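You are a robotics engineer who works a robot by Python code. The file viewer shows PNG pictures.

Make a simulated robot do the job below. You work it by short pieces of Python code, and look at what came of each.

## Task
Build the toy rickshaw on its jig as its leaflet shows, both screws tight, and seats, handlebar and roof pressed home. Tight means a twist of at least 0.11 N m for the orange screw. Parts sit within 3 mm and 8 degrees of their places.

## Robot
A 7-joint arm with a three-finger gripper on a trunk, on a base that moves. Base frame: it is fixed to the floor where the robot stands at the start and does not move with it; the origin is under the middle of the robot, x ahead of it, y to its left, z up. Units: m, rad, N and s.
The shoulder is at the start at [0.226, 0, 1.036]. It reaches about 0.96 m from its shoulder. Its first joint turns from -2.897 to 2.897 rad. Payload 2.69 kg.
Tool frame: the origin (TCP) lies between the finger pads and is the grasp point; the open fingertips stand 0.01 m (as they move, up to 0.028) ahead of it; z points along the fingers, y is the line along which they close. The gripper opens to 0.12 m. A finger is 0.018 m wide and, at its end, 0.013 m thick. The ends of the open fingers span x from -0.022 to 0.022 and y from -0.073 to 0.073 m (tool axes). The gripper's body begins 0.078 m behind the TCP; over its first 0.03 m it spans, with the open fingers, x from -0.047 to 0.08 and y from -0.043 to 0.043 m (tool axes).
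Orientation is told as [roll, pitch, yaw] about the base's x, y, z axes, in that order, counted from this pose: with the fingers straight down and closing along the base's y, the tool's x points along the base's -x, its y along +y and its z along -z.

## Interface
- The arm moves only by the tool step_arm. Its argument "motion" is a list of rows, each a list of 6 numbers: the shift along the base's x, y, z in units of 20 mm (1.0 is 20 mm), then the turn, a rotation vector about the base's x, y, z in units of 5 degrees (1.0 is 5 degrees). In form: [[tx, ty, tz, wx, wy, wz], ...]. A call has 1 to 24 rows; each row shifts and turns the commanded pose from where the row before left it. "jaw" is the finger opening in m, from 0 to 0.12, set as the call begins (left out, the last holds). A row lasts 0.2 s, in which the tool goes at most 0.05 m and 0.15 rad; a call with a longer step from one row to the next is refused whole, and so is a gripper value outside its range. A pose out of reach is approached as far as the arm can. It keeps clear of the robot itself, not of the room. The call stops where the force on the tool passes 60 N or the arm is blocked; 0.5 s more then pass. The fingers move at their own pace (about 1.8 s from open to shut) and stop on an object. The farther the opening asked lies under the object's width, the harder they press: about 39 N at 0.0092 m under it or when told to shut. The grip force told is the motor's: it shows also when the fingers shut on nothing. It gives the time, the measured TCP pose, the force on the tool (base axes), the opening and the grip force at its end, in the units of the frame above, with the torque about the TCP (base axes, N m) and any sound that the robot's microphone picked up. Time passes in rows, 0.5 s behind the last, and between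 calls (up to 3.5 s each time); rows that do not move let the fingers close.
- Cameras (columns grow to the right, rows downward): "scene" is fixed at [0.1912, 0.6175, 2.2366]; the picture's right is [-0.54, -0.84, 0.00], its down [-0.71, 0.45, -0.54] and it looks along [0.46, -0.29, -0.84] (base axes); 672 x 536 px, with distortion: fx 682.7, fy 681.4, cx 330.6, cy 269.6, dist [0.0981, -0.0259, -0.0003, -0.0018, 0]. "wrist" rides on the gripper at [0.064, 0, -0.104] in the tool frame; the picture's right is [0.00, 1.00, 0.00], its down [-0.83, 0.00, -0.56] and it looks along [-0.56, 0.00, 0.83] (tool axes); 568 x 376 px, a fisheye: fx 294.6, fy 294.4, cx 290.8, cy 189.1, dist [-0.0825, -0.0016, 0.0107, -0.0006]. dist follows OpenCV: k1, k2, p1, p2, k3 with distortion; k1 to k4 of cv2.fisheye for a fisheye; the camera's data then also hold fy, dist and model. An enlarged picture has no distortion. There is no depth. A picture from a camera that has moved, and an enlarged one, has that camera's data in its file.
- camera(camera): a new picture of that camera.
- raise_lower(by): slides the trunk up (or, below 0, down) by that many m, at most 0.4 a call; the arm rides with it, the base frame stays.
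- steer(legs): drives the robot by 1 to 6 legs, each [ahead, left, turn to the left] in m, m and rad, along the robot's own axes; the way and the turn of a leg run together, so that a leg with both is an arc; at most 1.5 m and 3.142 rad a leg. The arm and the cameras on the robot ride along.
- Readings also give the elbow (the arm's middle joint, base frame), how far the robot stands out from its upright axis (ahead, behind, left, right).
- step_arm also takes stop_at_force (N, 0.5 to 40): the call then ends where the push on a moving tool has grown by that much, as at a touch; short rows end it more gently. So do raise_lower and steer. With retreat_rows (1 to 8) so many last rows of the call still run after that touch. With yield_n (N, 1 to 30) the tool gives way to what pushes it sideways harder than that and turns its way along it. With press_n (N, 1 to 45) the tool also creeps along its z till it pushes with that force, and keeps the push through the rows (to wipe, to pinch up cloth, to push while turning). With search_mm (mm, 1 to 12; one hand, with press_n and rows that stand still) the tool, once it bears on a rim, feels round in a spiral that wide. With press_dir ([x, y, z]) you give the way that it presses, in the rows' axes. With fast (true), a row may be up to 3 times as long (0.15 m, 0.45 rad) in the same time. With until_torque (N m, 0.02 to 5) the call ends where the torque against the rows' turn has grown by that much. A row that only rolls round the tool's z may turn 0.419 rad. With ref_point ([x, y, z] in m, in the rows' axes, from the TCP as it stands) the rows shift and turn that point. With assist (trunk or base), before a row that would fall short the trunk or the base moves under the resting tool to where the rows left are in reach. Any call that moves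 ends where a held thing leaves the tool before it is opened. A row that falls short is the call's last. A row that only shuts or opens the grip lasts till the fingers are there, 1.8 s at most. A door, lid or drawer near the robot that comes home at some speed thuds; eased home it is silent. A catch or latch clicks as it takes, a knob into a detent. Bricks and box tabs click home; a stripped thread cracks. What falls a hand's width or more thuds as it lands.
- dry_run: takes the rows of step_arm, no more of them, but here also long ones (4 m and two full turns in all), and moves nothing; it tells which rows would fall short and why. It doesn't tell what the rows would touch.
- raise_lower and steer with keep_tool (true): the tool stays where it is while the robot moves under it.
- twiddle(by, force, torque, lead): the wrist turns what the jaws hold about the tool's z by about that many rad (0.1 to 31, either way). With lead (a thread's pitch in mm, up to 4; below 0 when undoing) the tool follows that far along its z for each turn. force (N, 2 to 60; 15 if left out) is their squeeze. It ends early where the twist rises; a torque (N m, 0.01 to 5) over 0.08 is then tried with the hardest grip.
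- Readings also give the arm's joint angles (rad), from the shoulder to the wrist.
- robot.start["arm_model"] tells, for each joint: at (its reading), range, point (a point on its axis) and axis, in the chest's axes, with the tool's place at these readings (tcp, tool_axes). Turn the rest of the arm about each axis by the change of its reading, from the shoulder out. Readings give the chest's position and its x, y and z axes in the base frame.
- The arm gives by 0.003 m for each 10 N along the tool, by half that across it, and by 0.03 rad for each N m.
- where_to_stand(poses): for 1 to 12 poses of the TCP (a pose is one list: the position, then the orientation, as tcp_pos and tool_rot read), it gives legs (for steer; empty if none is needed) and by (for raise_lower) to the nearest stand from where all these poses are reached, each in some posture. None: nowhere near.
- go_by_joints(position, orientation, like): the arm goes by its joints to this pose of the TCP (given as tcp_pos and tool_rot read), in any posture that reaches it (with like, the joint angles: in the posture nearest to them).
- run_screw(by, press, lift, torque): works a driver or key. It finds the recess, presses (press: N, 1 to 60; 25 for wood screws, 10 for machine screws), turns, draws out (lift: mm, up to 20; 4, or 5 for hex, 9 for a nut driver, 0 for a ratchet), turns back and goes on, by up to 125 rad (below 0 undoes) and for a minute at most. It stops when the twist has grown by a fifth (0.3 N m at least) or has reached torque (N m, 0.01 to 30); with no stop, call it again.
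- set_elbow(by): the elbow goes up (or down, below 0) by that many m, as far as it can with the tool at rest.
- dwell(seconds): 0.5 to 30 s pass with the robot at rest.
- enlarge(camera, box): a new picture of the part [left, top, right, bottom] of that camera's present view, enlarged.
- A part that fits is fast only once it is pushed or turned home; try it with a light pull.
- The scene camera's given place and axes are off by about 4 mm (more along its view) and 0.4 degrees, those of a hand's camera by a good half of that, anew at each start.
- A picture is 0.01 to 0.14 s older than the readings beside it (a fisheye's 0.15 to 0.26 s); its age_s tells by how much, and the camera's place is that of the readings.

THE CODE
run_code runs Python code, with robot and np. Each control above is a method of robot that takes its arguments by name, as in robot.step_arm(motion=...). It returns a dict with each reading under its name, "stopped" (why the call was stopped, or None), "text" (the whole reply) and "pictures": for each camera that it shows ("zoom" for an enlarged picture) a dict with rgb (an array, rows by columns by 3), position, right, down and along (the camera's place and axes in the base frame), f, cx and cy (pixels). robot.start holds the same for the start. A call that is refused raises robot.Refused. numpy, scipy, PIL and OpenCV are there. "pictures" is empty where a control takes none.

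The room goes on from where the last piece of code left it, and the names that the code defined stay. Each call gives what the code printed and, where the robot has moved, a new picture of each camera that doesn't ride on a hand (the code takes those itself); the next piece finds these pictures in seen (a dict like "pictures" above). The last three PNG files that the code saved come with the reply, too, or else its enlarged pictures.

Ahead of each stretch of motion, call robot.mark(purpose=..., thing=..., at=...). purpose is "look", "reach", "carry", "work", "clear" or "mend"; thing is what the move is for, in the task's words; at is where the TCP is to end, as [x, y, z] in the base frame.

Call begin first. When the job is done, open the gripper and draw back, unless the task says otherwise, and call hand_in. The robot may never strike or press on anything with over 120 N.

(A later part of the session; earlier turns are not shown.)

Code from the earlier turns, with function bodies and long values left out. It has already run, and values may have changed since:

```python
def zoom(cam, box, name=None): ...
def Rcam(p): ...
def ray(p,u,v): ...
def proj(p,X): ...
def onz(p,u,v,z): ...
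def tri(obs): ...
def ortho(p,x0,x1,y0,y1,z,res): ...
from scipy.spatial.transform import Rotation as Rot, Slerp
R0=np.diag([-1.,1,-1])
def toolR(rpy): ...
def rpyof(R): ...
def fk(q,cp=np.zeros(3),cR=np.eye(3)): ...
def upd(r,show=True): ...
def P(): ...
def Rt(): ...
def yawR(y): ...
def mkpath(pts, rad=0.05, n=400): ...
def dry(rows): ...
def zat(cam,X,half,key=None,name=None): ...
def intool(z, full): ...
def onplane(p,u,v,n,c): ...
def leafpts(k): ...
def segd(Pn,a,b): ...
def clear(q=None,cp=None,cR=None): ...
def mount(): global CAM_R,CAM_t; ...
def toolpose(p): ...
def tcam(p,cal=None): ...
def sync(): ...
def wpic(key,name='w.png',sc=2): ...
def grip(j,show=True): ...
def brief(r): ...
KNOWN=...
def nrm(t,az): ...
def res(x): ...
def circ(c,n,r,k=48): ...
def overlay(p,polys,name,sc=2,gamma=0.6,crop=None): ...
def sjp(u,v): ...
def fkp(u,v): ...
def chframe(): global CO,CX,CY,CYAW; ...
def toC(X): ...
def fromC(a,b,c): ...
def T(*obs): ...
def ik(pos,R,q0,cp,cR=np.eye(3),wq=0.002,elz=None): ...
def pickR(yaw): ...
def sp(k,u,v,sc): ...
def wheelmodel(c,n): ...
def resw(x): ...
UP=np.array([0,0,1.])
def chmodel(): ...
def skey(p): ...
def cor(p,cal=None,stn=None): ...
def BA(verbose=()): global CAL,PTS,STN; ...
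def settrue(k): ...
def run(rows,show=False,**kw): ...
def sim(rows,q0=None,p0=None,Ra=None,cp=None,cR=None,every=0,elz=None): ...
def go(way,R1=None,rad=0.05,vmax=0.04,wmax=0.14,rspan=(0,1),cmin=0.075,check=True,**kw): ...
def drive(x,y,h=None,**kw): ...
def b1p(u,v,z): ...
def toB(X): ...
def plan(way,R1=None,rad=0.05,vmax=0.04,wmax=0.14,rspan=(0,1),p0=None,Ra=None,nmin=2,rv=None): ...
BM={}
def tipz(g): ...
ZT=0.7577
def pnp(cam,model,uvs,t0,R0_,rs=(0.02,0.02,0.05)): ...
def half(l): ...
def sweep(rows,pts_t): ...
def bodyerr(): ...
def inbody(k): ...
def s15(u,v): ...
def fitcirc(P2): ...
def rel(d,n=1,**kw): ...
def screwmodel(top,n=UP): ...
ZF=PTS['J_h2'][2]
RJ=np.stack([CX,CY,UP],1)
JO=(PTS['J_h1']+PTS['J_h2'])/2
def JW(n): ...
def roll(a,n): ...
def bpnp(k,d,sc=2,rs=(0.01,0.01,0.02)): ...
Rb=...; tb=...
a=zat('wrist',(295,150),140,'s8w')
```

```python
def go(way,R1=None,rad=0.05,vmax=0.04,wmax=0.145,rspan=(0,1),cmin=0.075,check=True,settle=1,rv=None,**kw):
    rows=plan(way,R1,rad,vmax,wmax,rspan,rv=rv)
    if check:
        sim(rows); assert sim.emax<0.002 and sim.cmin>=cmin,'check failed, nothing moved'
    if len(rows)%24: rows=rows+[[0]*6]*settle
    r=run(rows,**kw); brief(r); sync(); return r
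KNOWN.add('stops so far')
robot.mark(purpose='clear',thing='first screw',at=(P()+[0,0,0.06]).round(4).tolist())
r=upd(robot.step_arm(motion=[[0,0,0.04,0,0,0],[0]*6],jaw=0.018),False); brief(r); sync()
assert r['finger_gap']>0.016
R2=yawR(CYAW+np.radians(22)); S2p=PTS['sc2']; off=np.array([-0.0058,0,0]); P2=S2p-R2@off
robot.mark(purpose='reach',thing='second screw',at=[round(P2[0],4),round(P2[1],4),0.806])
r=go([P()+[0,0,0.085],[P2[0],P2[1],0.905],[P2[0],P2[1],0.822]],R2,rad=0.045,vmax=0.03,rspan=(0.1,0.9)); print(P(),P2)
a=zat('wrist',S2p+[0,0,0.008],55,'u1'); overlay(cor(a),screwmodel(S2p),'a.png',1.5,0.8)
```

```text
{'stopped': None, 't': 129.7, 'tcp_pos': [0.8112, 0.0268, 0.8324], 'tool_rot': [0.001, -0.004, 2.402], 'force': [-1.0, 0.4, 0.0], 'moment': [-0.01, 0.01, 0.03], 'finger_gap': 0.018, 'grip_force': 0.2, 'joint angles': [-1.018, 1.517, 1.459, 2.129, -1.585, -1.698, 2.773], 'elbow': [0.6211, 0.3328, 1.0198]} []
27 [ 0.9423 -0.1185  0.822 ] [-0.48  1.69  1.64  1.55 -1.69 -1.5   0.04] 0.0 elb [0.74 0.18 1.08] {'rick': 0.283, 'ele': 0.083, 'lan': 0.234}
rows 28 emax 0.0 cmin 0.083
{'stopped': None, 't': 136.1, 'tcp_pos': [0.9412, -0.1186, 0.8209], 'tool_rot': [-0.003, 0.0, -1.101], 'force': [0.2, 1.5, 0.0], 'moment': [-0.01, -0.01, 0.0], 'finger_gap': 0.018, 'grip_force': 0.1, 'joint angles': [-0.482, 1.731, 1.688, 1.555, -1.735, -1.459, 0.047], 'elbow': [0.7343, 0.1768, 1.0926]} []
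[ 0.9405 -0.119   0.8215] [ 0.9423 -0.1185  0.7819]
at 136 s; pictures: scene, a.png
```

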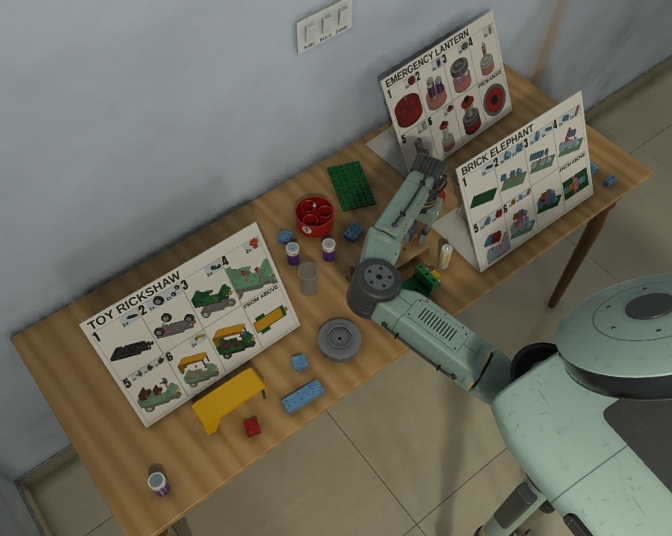

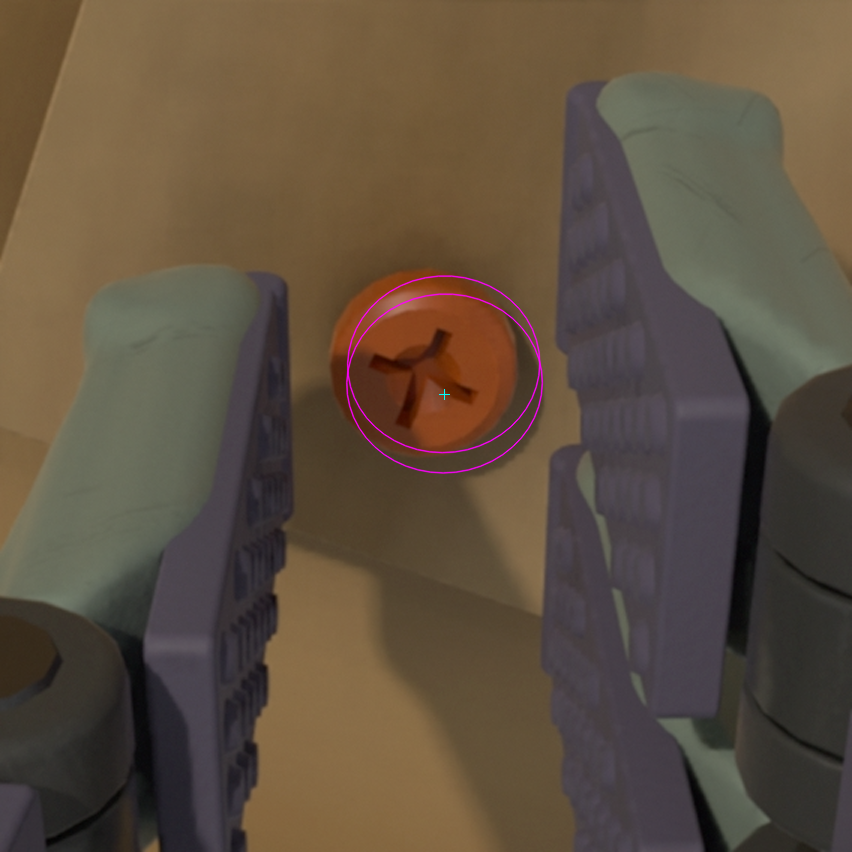

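```python
Sx=onz(cor('u1'),*s15(422,380),S2p[2]); e=Rt().T@(Sx-P()); print(e)
d=Rt()@(e-[-0.006,0,0.0240]); print(d)
r=go([P()+d],None,vmax=0.006,stop_at_force=3,jaw=0.026); print(P())
a=zat('wrist',(296,160),45,'u2'); overlay(tcam(a),screwmodel([-0.006,0,0.024],-UP),'a.png',1.5,0.8)
```

```text
[-0.005   0.0003  0.0397]
[-0.0003  0.001  -0.0157]
3 [ 0.9403 -0.1181  0.8059] [-0.48  1.71  1.71  1.56 -1.72 -1.44  0.05] 0.0 elb [0.73 0.18 1.08] {'rick': 0.285, 'ele': 0.084, 'lan': 0.232}
rows 4 emax 0.0 cmin 0.083
{'stopped': None, 't': 137.3, 'tcp_pos': [0.941, -0.1157, 0.8064], 'tool_rot': [-0.003, 0.0, -1.101], 'force': [-0.7, -0.1, -0.2], 'moment': [0.01, -0.03, 0.02], 'finger_gap': 0.0263, 'grip_force': 0.1, 'joint angles': [-0.483, 1.707, 1.702, 1.557, -1.71, -1.443, 0.047], 'elbow': [0.7359, 0.1751, 1.081]} []
[ 0.9401 -0.1161  0.8068]
at 137 s; pictures: scene, a.png
```

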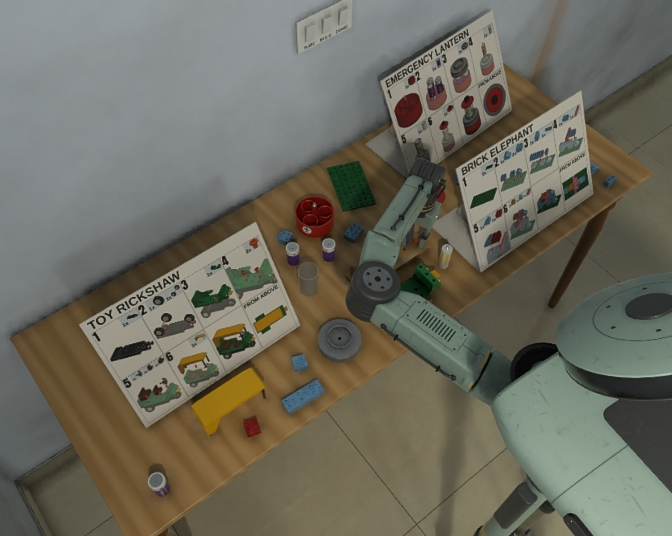

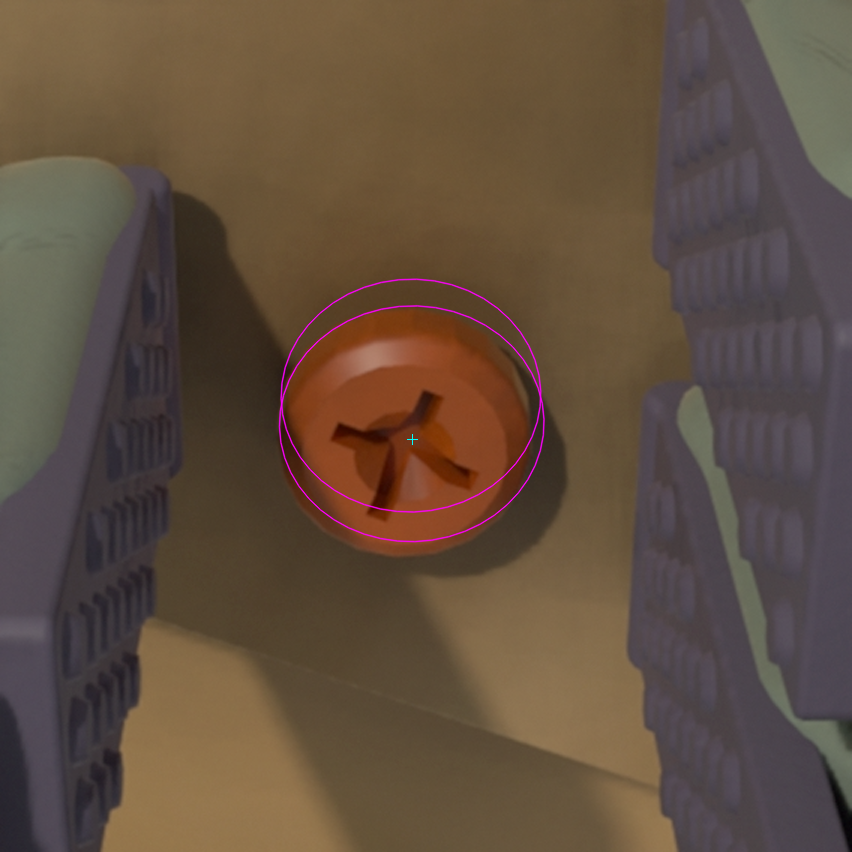

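```python
d=Rt()@np.array([-0.0012,-0.0003,0.0005])
r=upd(robot.step_arm(motion=[list(d/0.02)+[0,0,0]]),False); brief(r)
r=grip(0.0095,False); brief(r); sync()
a=zat('wrist',(296,160),45,'u3'); overlay(tcam(a),screwmodel([-0.006,0,0.024],-UP),'a.png',1.5,0.8)
assert r['finger_gap']>0.0135 and r['grip_force']>5
Hf=PTS['J_h1']
robot.mark(purpose='carry',thing='second screw',at=[round(Hf[0],4),round(Hf[1]+0.005,4),0.833])
r=go([P()+[0,0,0.025]],None,vmax=0.01,stop_at_force=6)
a=zat('wrist',(296,160),45,'u4'); overlay(tcam(a),screwmodel([-0.006,0,0.024],-UP),'b.png',1.5,0.8)
```

```text
{'stopped': None, 't': 137.9, 'tcp_pos': [0.9429, -0.1189, 0.8063], 'tool_rot': [-0.003, 0.0, -1.101], 'force': [1.1, -0.1, 0.6], 'moment': [0.03, 0.02, 0.0], 'finger_gap': 0.0263, 'grip_force': 0.0, 'joint angles': [-0.48, 1.707, 1.702, 1.553, -1.71, -1.445, 0.047], 'elbow': [0.7342, 0.1776, 1.0834]} []
{'stopped': None, 't': 139.5, 'tcp_pos': [0.9429, -0.1189, 0.8064], 'tool_rot': [-0.003, 0.0, -1.101], 'force': [0.5, 0.2, -0.5], 'moment': [0.01, 0.02, 0.02], 'finger_gap': 0.0136, 'grip_force': 11.9, 'joint angles': [-0.48, 1.707, 1.702, 1.553, -1.71, -1.445, 0.047], 'elbow': [0.7342, 0.1776, 1.0834]} ['mean force: [-0.01, 0.14, 0.16]']
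3 [ 0.9419 -0.1174  0.8309] [-0.49  1.74  1.67  1.55 -1.74 -1.48  0.06] 0.0 elb [0.73 0.18 1.09] {'rick': 0.292, 'ele': 0.084, 'lan': 0.237}
rows 4 emax 0.0 cmin 0.084
{'stopped': None, 't': 140.9, 'tcp_pos': [0.9405, -0.1184, 0.8309], 'tool_rot': [-0.001, -0.001, -1.102], 'force': [-0.1, -0.3, 0.2], 'moment': [0.02, -0.03, 0.02], 'finger_gap': 0.0136, 'grip_force': 15.2, 'joint angles': [-0.489, 1.731, 1.663, 1.559, -1.733, -1.48, 0.047], 'elbow': [0.7347, 0.179, 1.0934]} []
at 141 s; pictures: scene, a.png, b.png
```

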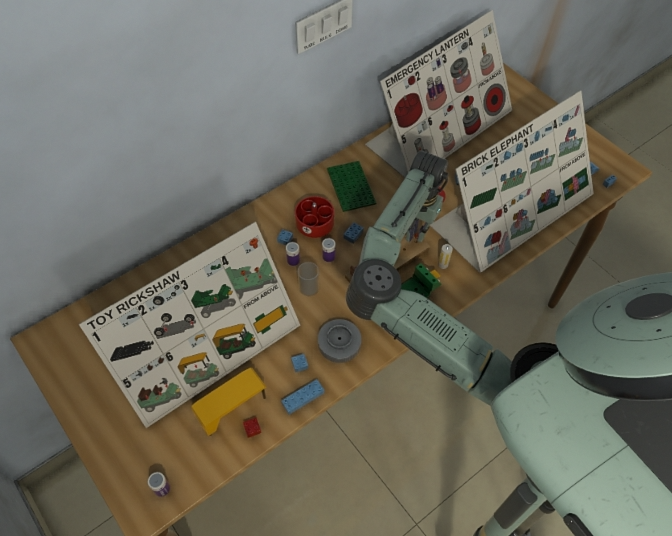

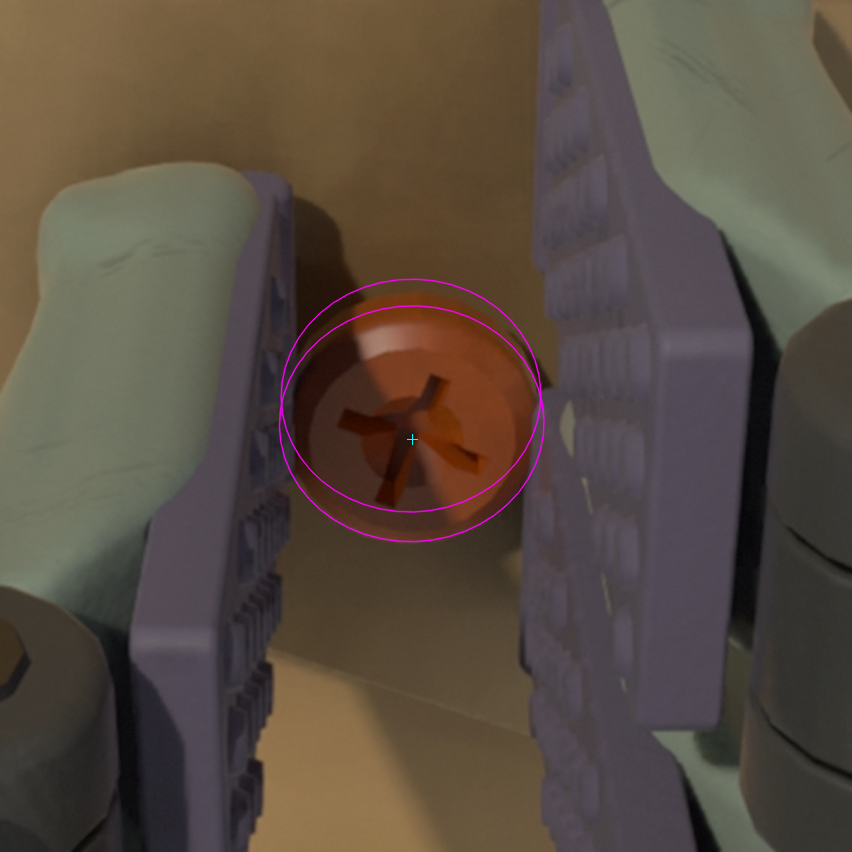

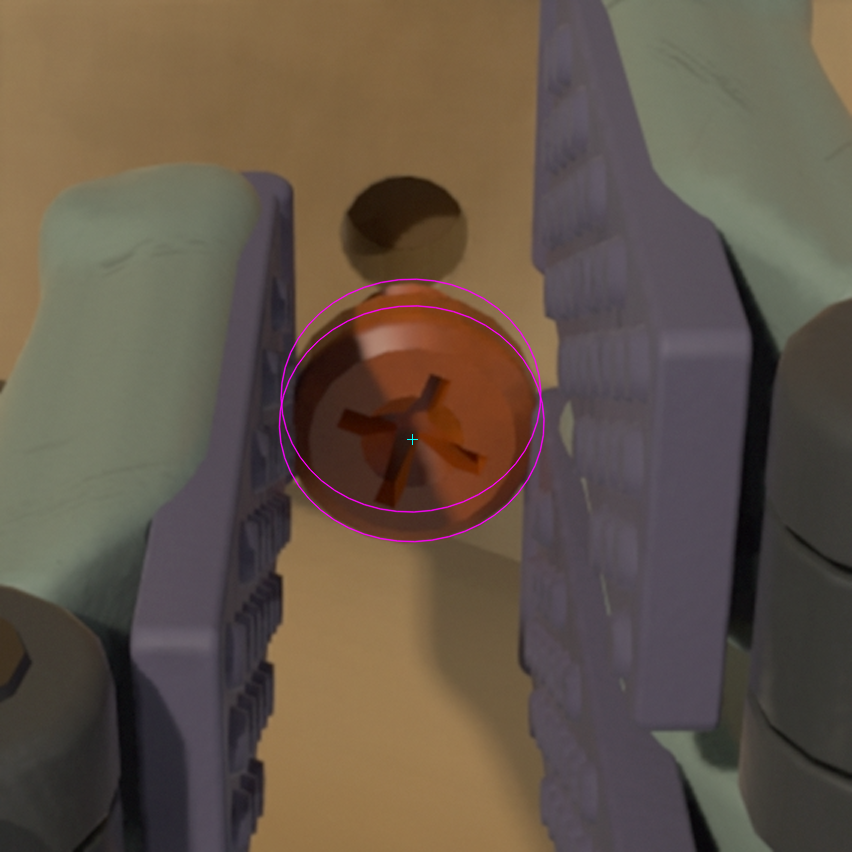

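```python
sct2=np.array([-0.0058,0,0.0237]); Pf=Hf-R2@sct2; Pf=Pf-CX*0.001
r=go([[P()[0]-0.005,P()[1]+0.01,0.915],[Pf[0],Pf[1]+0.008,0.915],[Pf[0],Pf[1],0.853]],R2,rad=0.04,vmax=0.03); print(P(),Pf)
a=zat('wrist',(295,150),140,'u5w'); overlay(cor(a),[JW(n)[None] for n in BM],'a.png',2,0.6)
a=zat('wrist',(296,160),60,'u5'); overlay(cor(a),[circ(Hf,UP,0.0044)],'b.png',1.5,0.6)
```

```text
12 [ 0.8132 -0.0193  0.853 ] [-0.92  1.79  1.56  2.1  -1.77 -1.47 -0.08] 0.0 elb [0.64 0.3  1.12] {'rick': 0.304, 'ele': 0.193, 'lan': 0.399}
rows 13 emax 0.0 cmin 0.085
{'stopped': None, 't': 143.9, 'tcp_pos': [0.8128, -0.0188, 0.851], 'tool_rot': [0.0, -0.001, -1.094], 'force': [-0.3, 1.1, -0.7], 'moment': [0.0, -0.02, 0.0], 'finger_gap': 0.0136, 'grip_force': 14.6, 'joint angles': [-0.918, 1.805, 1.569, 2.108, -1.772, -1.45, -0.084], 'elbow': [0.6439, 0.296, 1.1237]} []
[ 0.8141 -0.0188  0.8502] [ 0.8132 -0.0193  0.8239]
at 144 s; pictures: scene, a.png, b.png
```

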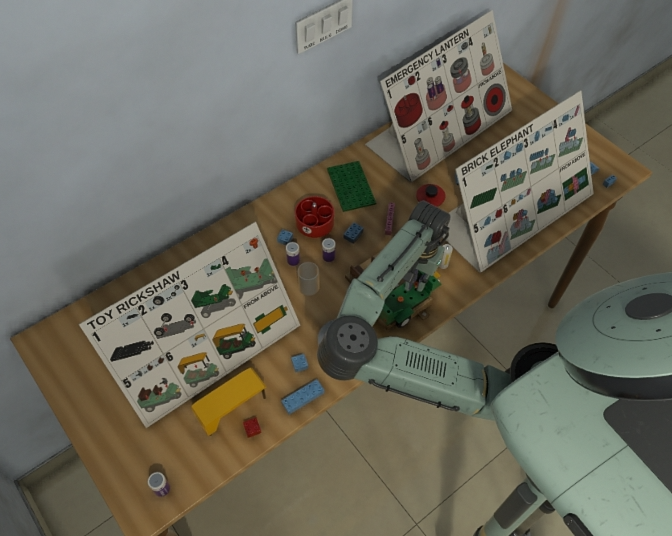

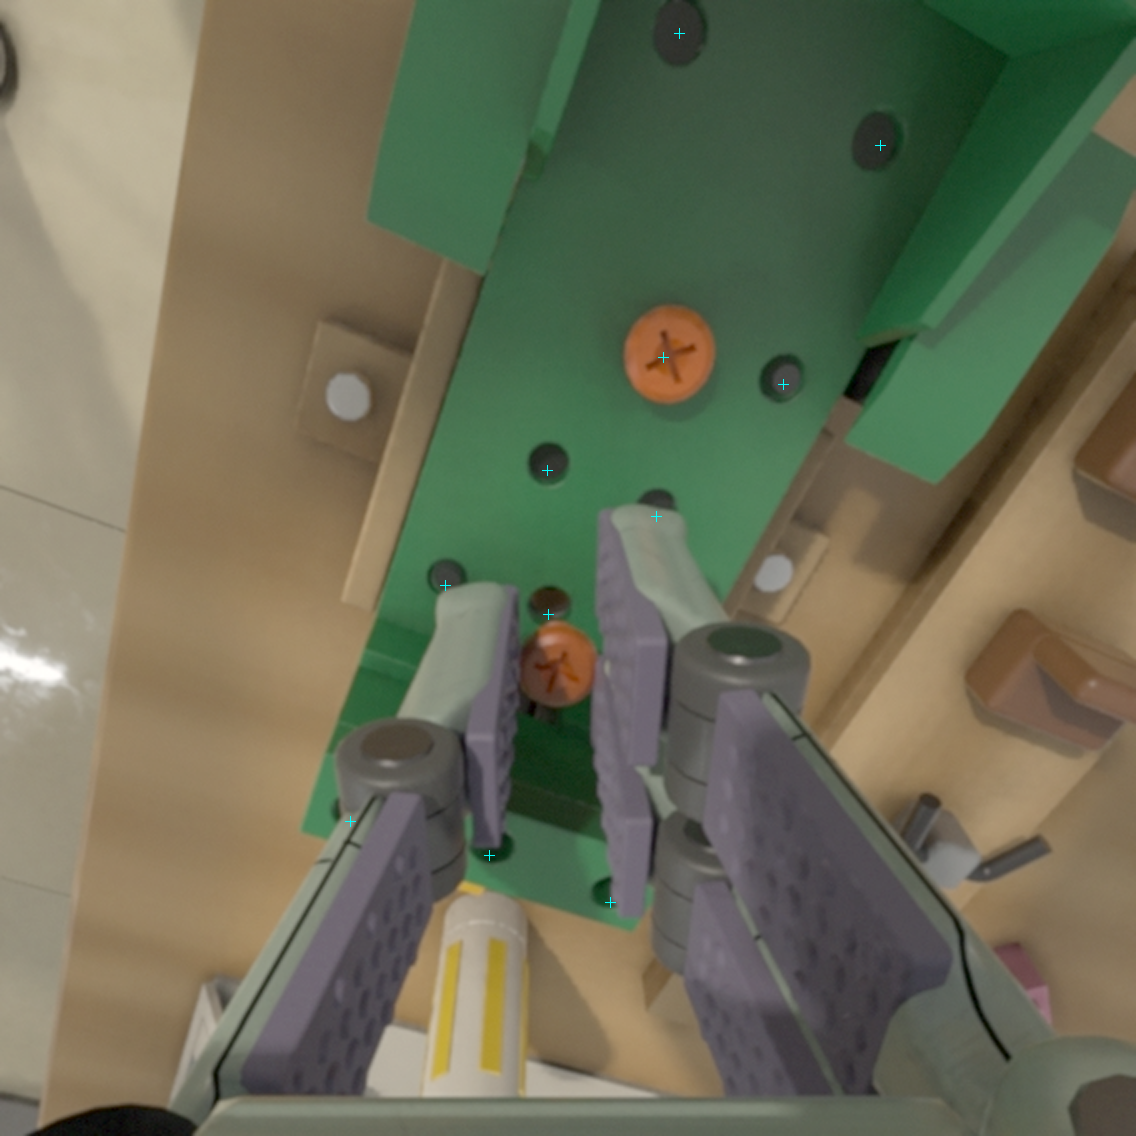

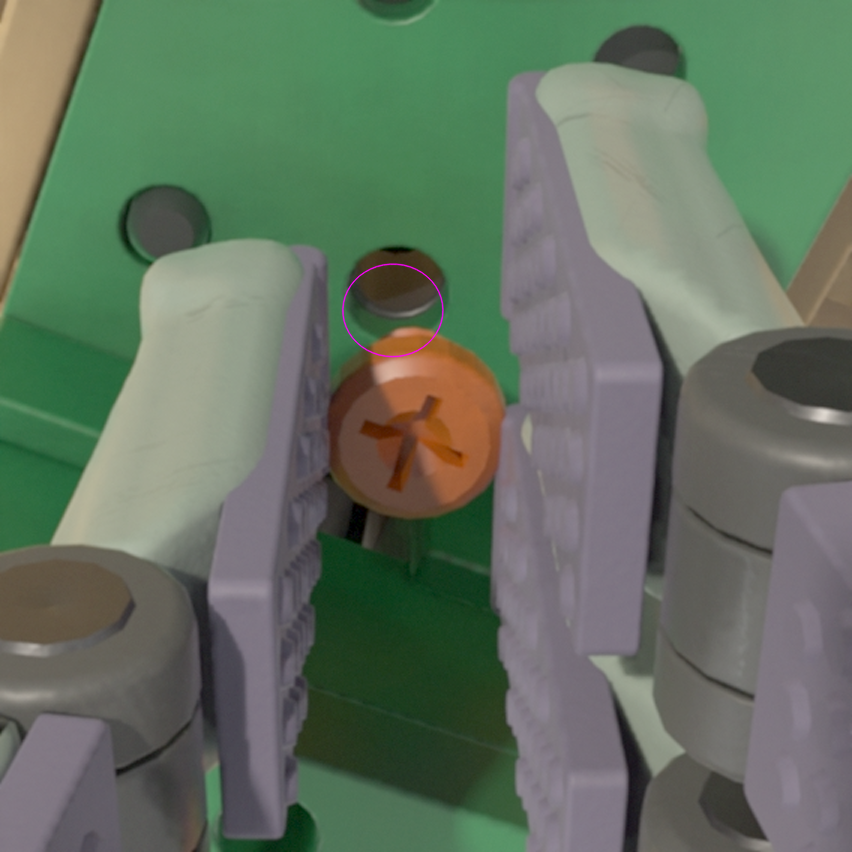

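```python
tb,Rb=bpnp('u5w',{'B_h1':(549.5,606.5),'B_p1':(446.5,578),'B_s2':(548.5,464),'B_p2':(782,379),'B_r1':(878,141),'B_r2':(680,33)})
hh=tb+Rb@BM['B_h1']/1000; print('front hole in tool',hh, onplane(tcam('u5'),*s15(398,294),[0,0,1],hh[2]))
sct2=np.array([-0.0055,0,0.023])
dW=Rt()@(hh-(sct2+[0,0,0.0084])); print('move',dW)
r=go([P()+[dW[0],dW[1],-0.006],P()+dW+[0,0,-0.0005]],None,vmax=0.004,rad=0.002,stop_at_force=3)
a=zat('wrist',(295,150),140,'u6w'); overlay(cor(a),[JW(n)[None] for n in BM],'a.png',2,0.6)
```

```text
pnp t [0.0172 0.0084 0.0525] rot [ 0.0001 -0.0012  0.0012] rms px 0.31010168891914835
body vs map (mm, rad, chassis axes) [-0.5308  0.1029 -2.4501] [ 0.0003 -0.0012 -0.0012]
front hole in tool [-0.0064 -0.0013  0.0525] [-0.0063 -0.0011  0.0525]
move [-0.0007 -0.0014 -0.0211]
7 [ 0.8133 -0.0201  0.8286] [-0.91  1.78  1.62  2.11 -1.73 -1.42 -0.09] 0.0 elb [0.65 0.3  1.11] {'rick': 0.299, 'ele': 0.191, 'lan': 0.393}
rows 8 emax 0.0 cmin 0.191
{'stopped': "stopped in row 8: the force on the tool changed by as much as was asked; the commanded pose now lies on the row's line, as far along as the tool got", 't': 146.1, 'tcp_pos': [0.8126, -0.0207, 0.8321], 'tool_rot': [0.002, 0.0, -1.093], 'force': [-2.7, 2.5, -1.8], 'moment': [0.09, 0.03, 0.03], 'finger_gap': 0.0136, 'grip_force': 15.2, 'joint angles': [-0.906, 1.777, 1.607, 2.11, -1.73, -1.435, -0.098], 'elbow': [0.6492, 0.2963, 1.1119]} ["stopped in row 8: the force on the tool changed by as much as was asked; the commanded pose now lies on the row's line, as far along as the tool got"]
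at 146 s; pictures: scene, a.png
```

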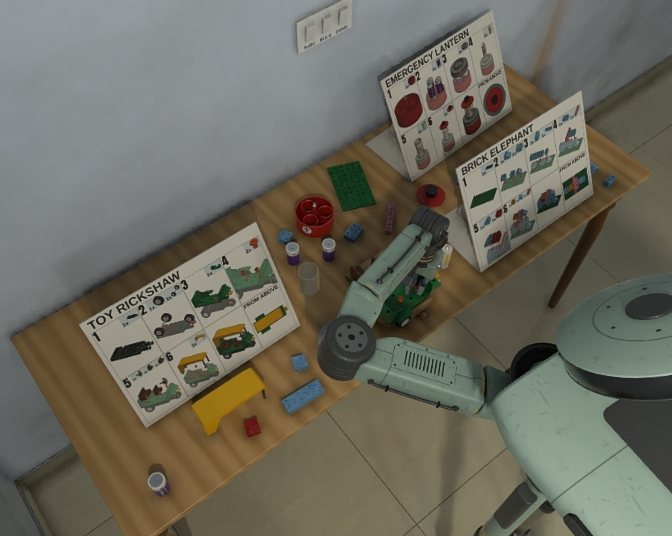

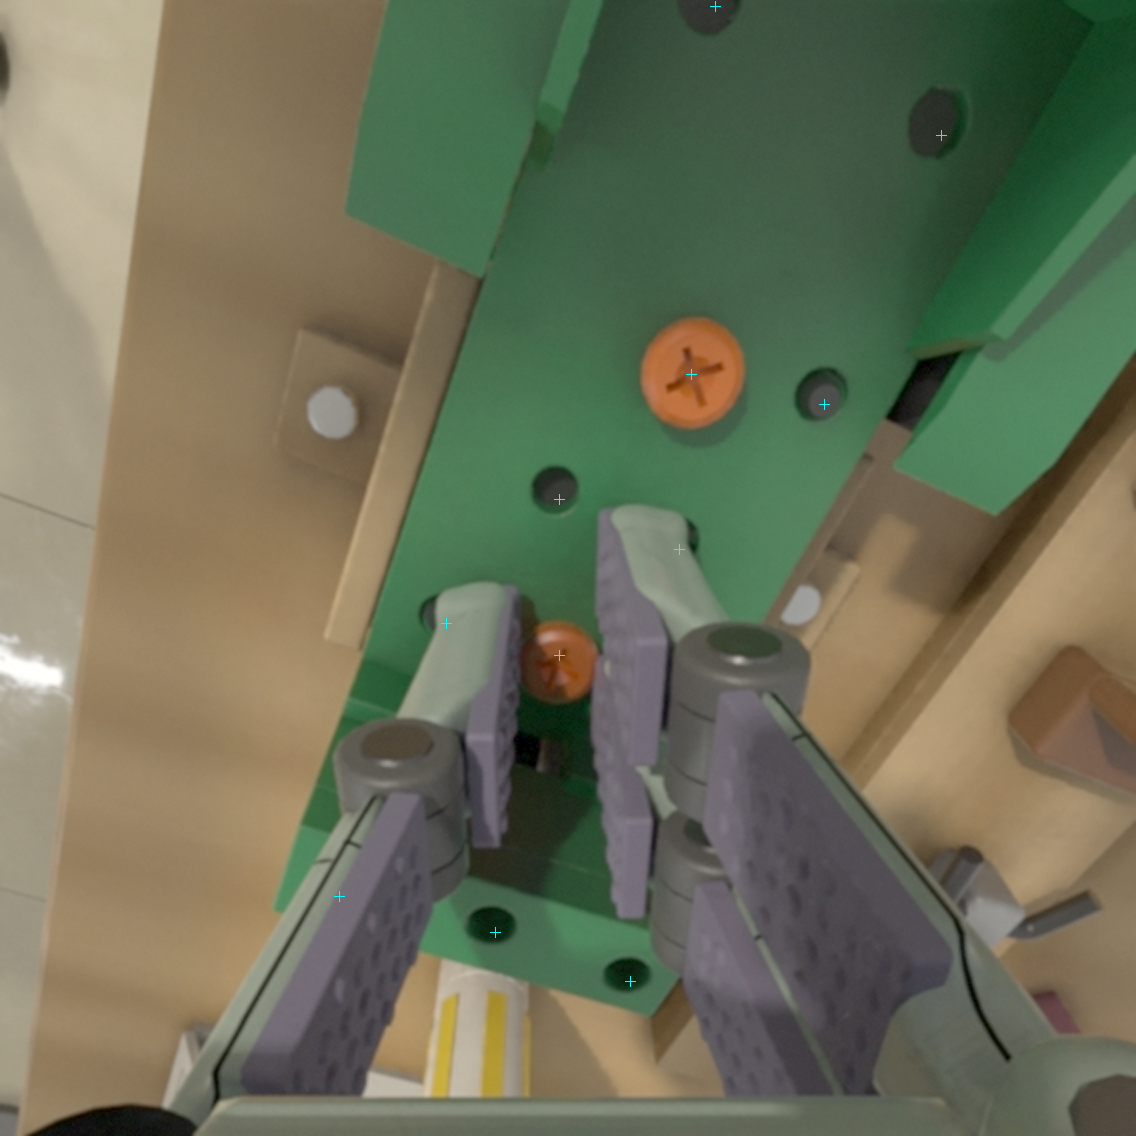

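```python
tb,Rb=bpnp('u6w',{'B_s2':(555,491),'B_p2':(822,394),'B_r1':(937,122),'D_M':(491,925),'D_L':(627,975.5)})
hh=tb+Rb@BM['B_h1']/1000; print('front hole in tool',hh)
a=zat('wrist',(296,160),45,'u6'); overlay(tcam(a),screwmodel([-0.006,0,0.024],-UP)+screwmodel(hh-[0,0,0.0084],-UP)[2:],'a.png',1.5,0.8)
a=zat('scene',fromC(10,0,10),40,'u6s'); overlay(cor(a),[JW([25.5,0,0])[None],JW([25.5,0,8.4])[None],JW([-25.5,0,7.7])[None]],'b.png',1.5,0.7)
```

```text
pnp t [0.0186 0.0094 0.0312] rot [-0.0023 -0.0056 -0.003 ] rms px 0.21592274120976604
body vs map (mm, rad, chassis axes) [-0.987  -1.0563 -0.1316] [ 0.0043 -0.0043  0.0029]
front hole in tool [-0.005  -0.0002  0.031 ]
at 146 s; pictures: a.png, b.png
```

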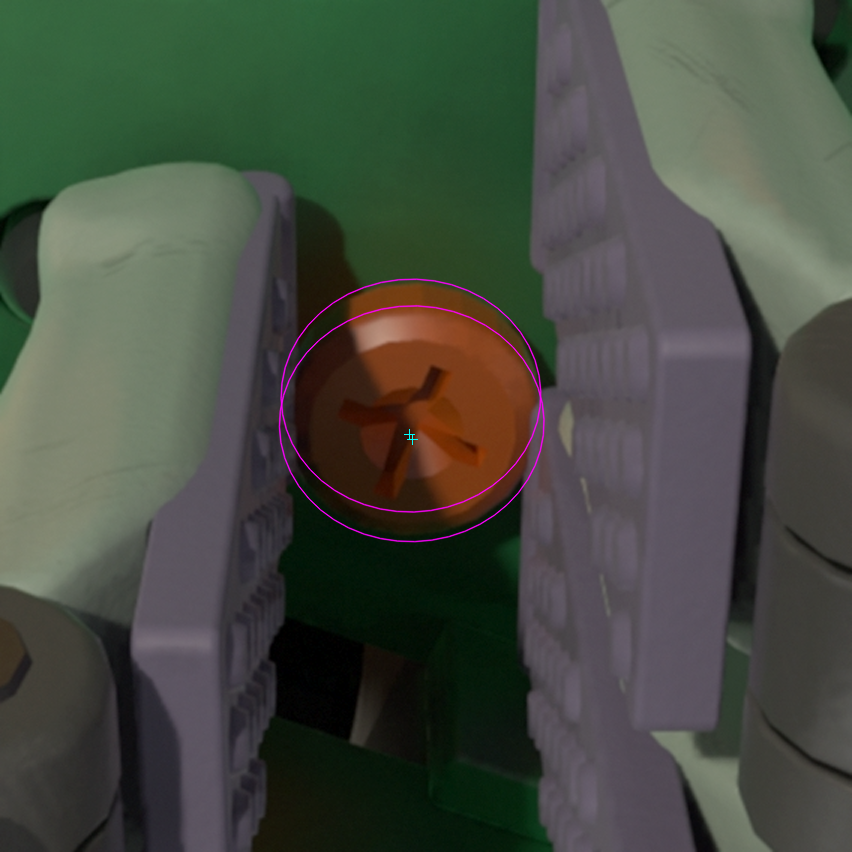

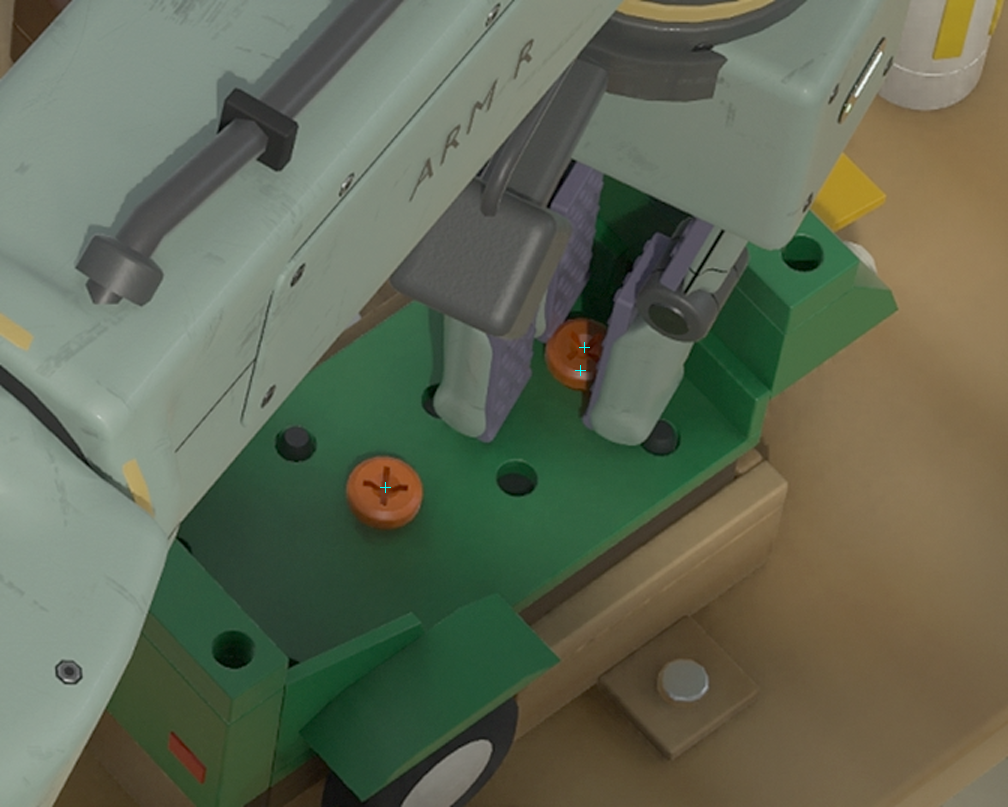

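```python
print('tip',T(('d0tip',58,321),sp('w4z',119,826,1.5),sp('w3',466,413,2)))
print('black end',T(('d0tip',127,317),sp('w4z',171,838,1.5)))
print('shaft root',T(('d0tip',499,291),sp('w3',550,453,2)), T(('d0tip',499,291),sp('w1',444,570,2)))
c=cor('d0')
for uv,z in [((19,357),0.764),((204,346),0.77),((407,332),0.777),((345,304),0.775),((345,366),0.775),((215,320),0.771),((215,369),0.771),((258,316),0.772),((252,367),0.772),((380,303),0.776),((374,365),0.776)]: print(uv,onz(c,*uv,z))
overlay(c,[],'a.png',3,0.6,crop=(180,240,520,400)); overlay(cor('w3'),[],'b.png',8,0.6,crop=(220,190,340,260))
```

```text
tip (array([ 1.0844, -0.6047,  0.7648]), array([0. , 0.1, 0.1]))
black end (array([ 1.0831, -0.5875,  0.7645]), array([0.8, 0.8]))
shaft root (array([ 1.0779, -0.5033,  0.7709]), array([2.1, 2.1])) (array([ 1.0788, -0.499 ,  0.7646]), array([0.6, 0.6]))
(19, 357) [ 1.084  -0.6038  0.764 ]
(204, 346) [ 1.0767 -0.5011  0.77  ]
(407, 332) [ 1.0678 -0.3947  0.777 ]
(345, 304) [ 1.0529 -0.4331  0.775 ]
(345, 366) [ 1.0874 -0.4204  0.775 ]
(215, 320) [ 1.0619 -0.4993  0.771 ]
(215, 369) [ 1.0898 -0.4918  0.771 ]
(258, 316) [ 1.0597 -0.4767  0.772 ]
(252, 367) [ 1.0885 -0.4714  0.772 ]
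(380, 303) [ 1.0523 -0.4151  0.776 ]
(374, 365) [ 1.0867 -0.4048  0.776 ]
at 146 s; pictures: a.png, b.png
```

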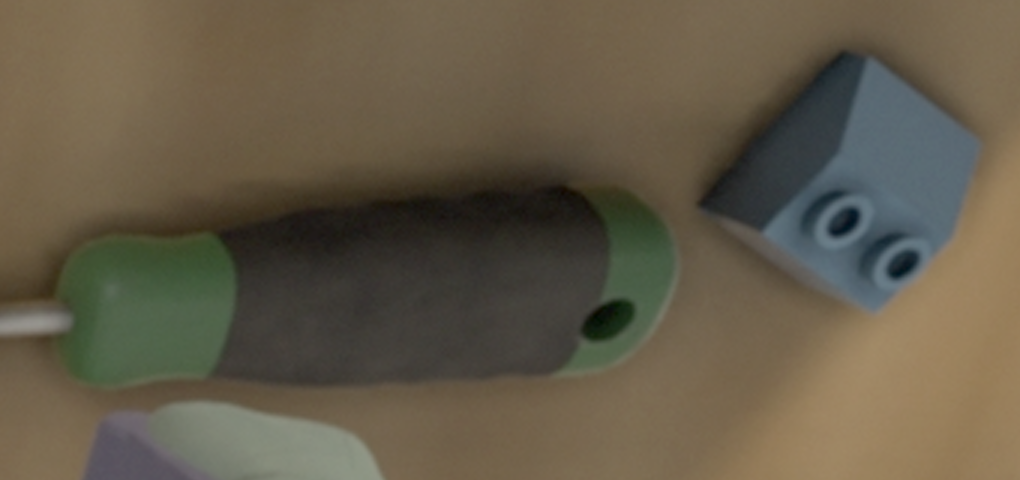

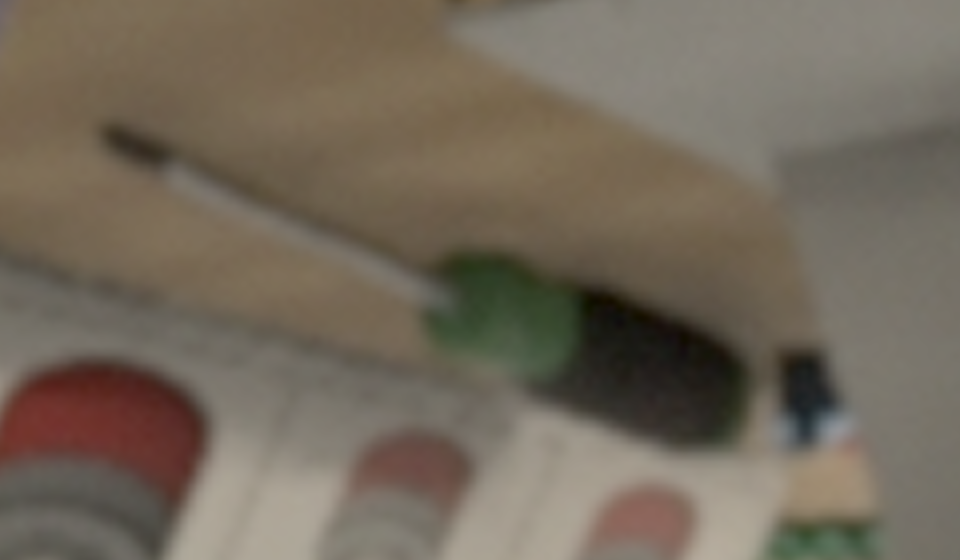

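```python
Dtip=np.array([1.0844,-0.6047,0.7648]); Dend=np.array([1.068,-0.397,0.7765]); Dd=(Dtip-Dend)/np.linalg.norm(Dtip-Dend); DYAW=np.arctan2(Dd[1],Dd[0])
Gd=Dend+Dd*0.068
def chest(bx_,by_,h): return np.array([bx_+0.1265*np.cos(h),by_+0.1265*np.sin(h),1.037]),Rot.from_rotvec([0,0,h]).as_matrix()
for b in [(0.43,-0.05,0),(0.46,-0.05,0),(0.46,-0.12,0),(0.43,0.04,0),(0.47,0.02,0)]:
    cp,cR=chest(*b)
    for elz in(1.08,1.14):
        q,e=ik(np.array([Gd[0],Gd[1],0.789]),yawR(DYAW),np.array([0,1.8,1.8,1.5,-1.7,-1.3,0.2]),cp,cR,elz=elz); print(b,elz,np.round(q,2),round(e,4),np.round(fk(q,cp,cR)[2][3],2),clear(q,cp,cR)['ele'])
c=cor('u5w'); E1=onz(c,*half((205,0)),ZT-0.003); E2=onz(c,*half((62,900)),ZT-0.003); print('edge',E1,E2)
print('grey',T(('S',340,340),sp('s7w',40,988,2)), onz(cor('S'),340,340,0.78))
Rh=Rot.from_rotvec(UP*0.088).as_matrix()@Rot.from_rotvec([0,-np.radians(86.7),0]).as_matrix()@R0; print(Rh[:,2],Rh[:,0])
for b in [(0.18,0.04,0),(0.1,-0.05,0),(0.0,0.0,0),(-0.05,-0.1,0),(0.1,-0.2,0),(0.0,-0.2,0)]:
    cp,cR=chest(*b)
    for q0 in ([-1.5,1.6,2,2.2,-0.8,-0.8,-1.5],[-1.5,1.6,2,2.2,-2.5,0.3,0.5]):
        q,e=ik(np.array([0.683,0.12,0.777]),Rh,np.array(q0),cp,cR,elz=1.05); print(b,np.round(q,2),round(e,4),np.round(fk(q,cp,cR)[2][3],2))
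```

```text
(0.43, -0.05, 0) 1.08 [ 0.08  1.71  1.77  1.44 -1.74 -1.4   0.  ] 0.0 [ 1.01 -0.11  1.08] [0.114, 0.115, 0.116, 0.116]
(0.43, -0.05, 0) 1.14 [ 0.14  1.9   2.01  1.44 -1.98 -1.21  0.06] 0.0 [ 0.99 -0.13  1.14] [0.133, 0.135, 0.115, 0.116]
(0.46, -0.05, 0) 1.08 [ 0.07  1.71  1.75  1.53 -1.72 -1.4  -0.09] 0.0 [ 1.04 -0.11  1.08] [0.12, 0.137, 0.116, 0.116]
(0.46, -0.05, 0) 1.14 [ 0.12  1.9   1.96  1.53 -1.93 -1.21 -0.03] 0.0 [ 1.03 -0.12  1.14] [0.135, 0.152, 0.116, 0.116]
(0.46, -0.12, 0) 1.08 [-0.13  1.71  1.72  1.74 -1.68 -1.4  -0.1 ] 0.0 [ 1.05 -0.11  1.08] [0.102, 0.141, 0.116, 0.116]
(0.46, -0.12, 0) 1.14 [-0.08  1.89  1.89  1.74 -1.85 -1.22 -0.06] 0.0 [ 1.03 -0.12  1.14] [0.119, 0.157, 0.116, 0.116]
(0.43, 0.04, 0) 1.08 [ 0.37  1.72  1.86  1.07 -1.84 -1.39  0.1 ] 0.0 [ 0.98 -0.12  1.08] [0.11, 0.092, 0.105, 0.116]
(0.43, 0.04, 0) 1.14 [ 0.47  1.91  2.25  1.07 -2.24 -1.2   0.2 ] 0.0001 [ 0.95 -0.14  1.14] [0.132, 0.116, 0.106, 0.116]
(0.47, 0.02, 0) 1.08 [ 0.27  1.71  1.79  1.31 -1.77 -1.4  -0.06] 0.0 [ 1.03 -0.11  1.08] [0.132, 0.13, 0.116, 0.116]
(0.47, 0.02, 0) 1.14 [ 0.35  1.9   2.08  1.31 -2.05 -1.2   0.01] 0.0 [ 1.01 -0.13  1.14] [0.145, 0.144, 0.116, 0.116]
edge [0.7157 0.0339 0.7547] [ 0.7339 -0.2018  0.7547]
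grey (array([0.8141, 0.2029, 0.7796]), array([6., 6.])) [0.808  0.2013 0.78  ]
[ 0.9945  0.0877 -0.0576] [-0.0573 -0.0051 -0.9983]
(0.18, 0.04, 0) [-2.65  1.24  2.55  2.55  1.63 -0.16 -2.22] 0.0643 [0.12 0.21 0.89]
(0.18, 0.04, 0) [-2.66  1.24  2.55  2.55 -1.49  0.15  0.9 ] 0.0643 [0.12 0.21 0.89]
(0.1, -0.05, 0) [-1.9   1.55  2.55  2.44  1.19 -0.97 -2.2 ] 0.0014 [0.23 0.3  1.  ]
(0.1, -0.05, 0) [-1.9   1.55  2.55  2.44 -1.95  0.97  0.94] 0.0014 [0.23 0.3  1.  ]
(0.0, 0.0, 0) [-1.25  1.68  2.54  2.34  0.79 -1.4  -2.3 ] 0.0001 [0.36 0.34 1.05]
(0.0, 0.0, 0) [-1.25  1.68  2.54  2.34 -2.35  1.4   0.84] 0.0001 [0.36 0.34 1.05]
(-0.05, -0.1, 0) [-1.44  1.68  2.41  2.1   0.89 -1.04 -2.44] 0.0001 [0.25 0.25 1.05]
(-0.05, -0.1, 0) [-1.44  1.68  2.41  2.11 -2.26  1.04  0.7 ] 0.0 [0.25 0.25 1.05]
(0.1, -0.2, 0) [-2.    1.67  2.42  2.14 -1.66  0.76  0.38] 0.0001 [0.2  0.14 1.05]
(0.1, -0.2, 0) [-1.99  1.68  2.43  2.14 -1.66  0.78  0.38] 0.0 [0.2  0.14 1.05]
(0.0, -0.2, 0) [-1.7   1.68  2.38  2.    1.21 -0.83 -2.69] 0.0001 [0.2  0.16 1.05]
(0.0, -0.2, 0) [-1.7   1.68  2.38  2.   -1.93  0.82  0.45] 0.0 [0.2  0.16 1.05]
at 146 s; pictures: none, as the robot has not moved
```

```python
robot.mark(purpose='clear',thing='second screw',at=(P()+[0,0,0.1]).round(4).tolist())
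r=upd(robot.step_arm(motion=[[-0.025,0.03,0.0,0,0,0],[0]*6,[0]*6],jaw=0.019),False); brief(r); sync()
assert r['finger_gap']>0.017
r=go([P()+[0,0.003,0.115]],yawR(DYAW),vmax=0.03,rspan=(0.5,1),settle=0)
a=zat('scene',fromC(10,0,10),40,'u7s'); overlay(cor(a),[JW([25.5,0,8.4])[None],JW([-25.5,0,7.7])[None]],'b.png',1.5,0.7)
robot.mark(purpose='reach',thing='screwdriver',at=[round(Gd[0],4),round(Gd[1],4),0.789])
r=drive(0.455,-0.05,0.0); print(clear()); assert not r['stopped']
rows=plan([[Gd[0],Gd[1]+0.04,0.92],[Gd[0],Gd[1],0.86]],yawR(DYAW),rad=0.08); sim(rows,every=3);
```

```text
{'stopped': None, 't': 147.0, 'tcp_pos': [0.8125, -0.0216, 0.8349], 'tool_rot': [0.0, 0.0, -1.093], 'force': [-0.5, 0.1, -0.1], 'moment': [0.01, 0.03, 0.0], 'finger_gap': 0.0187, 'grip_force': 0.0, 'joint angles': [-0.906, 1.778, 1.602, 2.11, -1.733, -1.438, -0.096], 'elbow': [0.6479, 0.2976, 1.1114]} ['mean force: [-0.29, 0.04, 0.29]']
5 [ 0.8141 -0.0176  0.9498] [-0.93  1.86  1.34  2.03 -1.93 -1.64  0.35] 0.0 elb [0.64 0.29 1.15] {'rick': 0.327, 'ele': 0.202, 'lan': 0.433}
rows 6 emax 0.0 cmin 0.191
{'stopped': None, 't': 148.8, 'tcp_pos': [0.8109, -0.0175, 0.9514], 'tool_rot': [0.0, 0.0, -1.491], 'force': [0.6, 0.6, -0.4], 'moment': [0.01, 0.0, -0.01], 'finger_gap': 0.0187, 'grip_force': 0.1, 'joint angles': [-0.929, 1.859, 1.339, 2.035, -1.93, -1.641, 0.34], 'elbow': [0.6349, 0.2979, 1.148]} []
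{'stopped': None, 't': 150.6, 'tcp_pos': [1.0846, -0.1109, 0.9489], 'tool_rot': [-0.002, 0.001, -1.491], 'force': [1.1, 0.5, -0.5], 'moment': [0.0, 0.05, -0.02], 'finger_gap': 0.0187, 'grip_force': 0.0, 'joint angles': [-0.927, 1.859, 1.339, 2.033, -1.932, -1.642, 0.339], 'elbow': [0.9053, 0.2005, 1.1484]} []
[0.4473, -0.054, 0.001]
{'rick': [0.204, 0.202, 0.225, 0.378], 'ele': [0.281, 0.35, 0.241, 0.174], 'lan': [0.558, 0.485, 0.294, 0.189]}
0 [ 1.0833 -0.1193  0.9482] [-0.91  1.86  1.34  2.04 -1.93 -1.64  0.32] 0.0 elb [0.91 0.2  1.15] {'rick': 0.202, 'ele': 0.168, 'lan': 0.185}
3 [ 1.0805 -0.2042  0.9403] [-0.68  1.89  1.4   1.98 -1.93 -1.59  0.16] 0.0 elb [0.96 0.14 1.16] {'rick': 0.21, 'ele': 0.143, 'lan': 0.144}
6 [ 1.0768 -0.3174  0.9299] [-0.37  1.9   1.49  1.82 -1.91 -1.56  0.02] 0.0 elb [1.01 0.04 1.16] {'rick': 0.271, 'ele': 0.131, 'lan': 0.144}
9 [ 1.0737 -0.4259  0.901 ] [-0.06  1.86  1.6   1.59 -1.85 -1.54 -0.04] 0.0 elb [ 1.02 -0.07  1.14] {'rick': 0.355, 'ele': 0.119, 'lan': 0.142}
12 [ 1.0733 -0.4647  0.86  ] [ 0.06  1.79  1.66  1.5  -1.8  -1.5  -0.04] 0.0 elb [ 1.03 -0.11  1.11] {'rick': 0.382, 'ele': 0.116, 'lan': 0.124}
rows 13 emax 0.0 cmin 0.116
at 151 s; pictures: scene, b.png
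```

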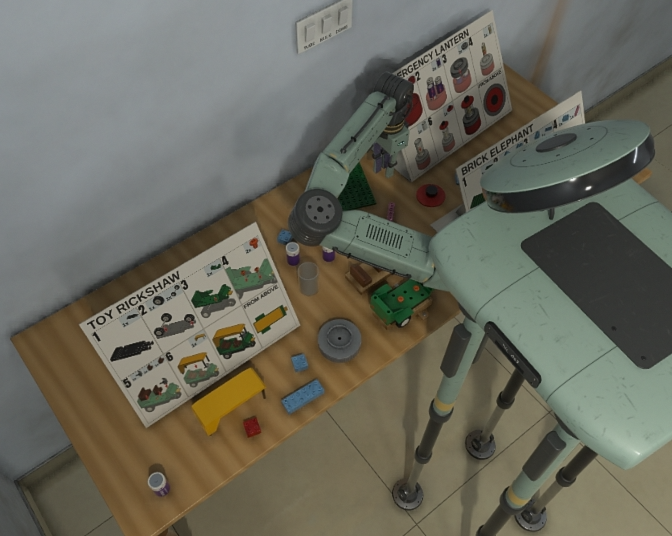

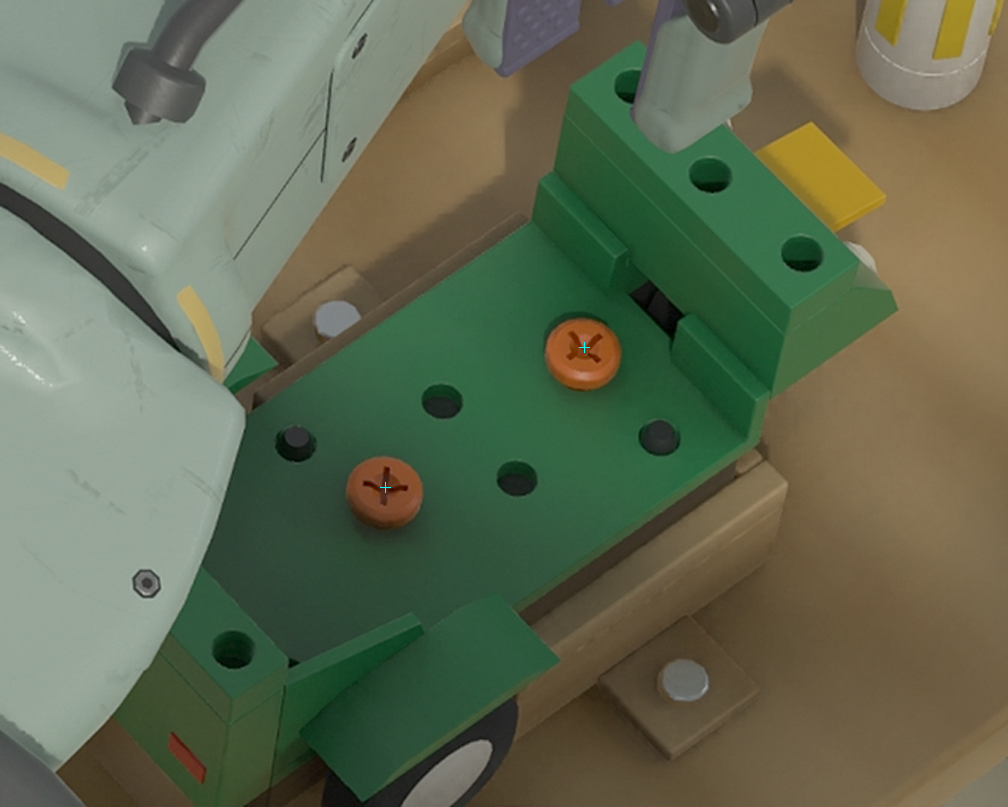

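```python
r=run(rows+[[0]*6],jaw=0.06); brief(r); sync(); print(clear())
wpic('e1f','w.png'); a=zat('wrist',(295,150),140,'e1'); overlay(cor(a),[np.array([Dtip,Dend]),Gd[None]],'a.png',2,0.6)
```

```text
{'stopped': None, 't': 153.6, 'tcp_pos': [1.0704, -0.4653, 0.8637], 'tool_rot': [-0.001, 0.003, -1.491], 'force': [0.0, -0.3, 0.0], 'moment': [0.0, 0.02, -0.02], 'finger_gap': 0.0601, 'grip_force': 0.1, 'joint angles': [0.061, 1.794, 1.662, 1.489, -1.803, -1.504, -0.038], 'elbow': [1.0236, -0.1081, 1.1164]} []
{'rick': [0.384, 0.387, 0.497, 0.73], 'ele': [0.134, 0.149, 0.141, 0.116], 'lan': [0.309, 0.249, 0.248, 0.127]}
at 154 s; pictures: scene, w.png, a.png
```

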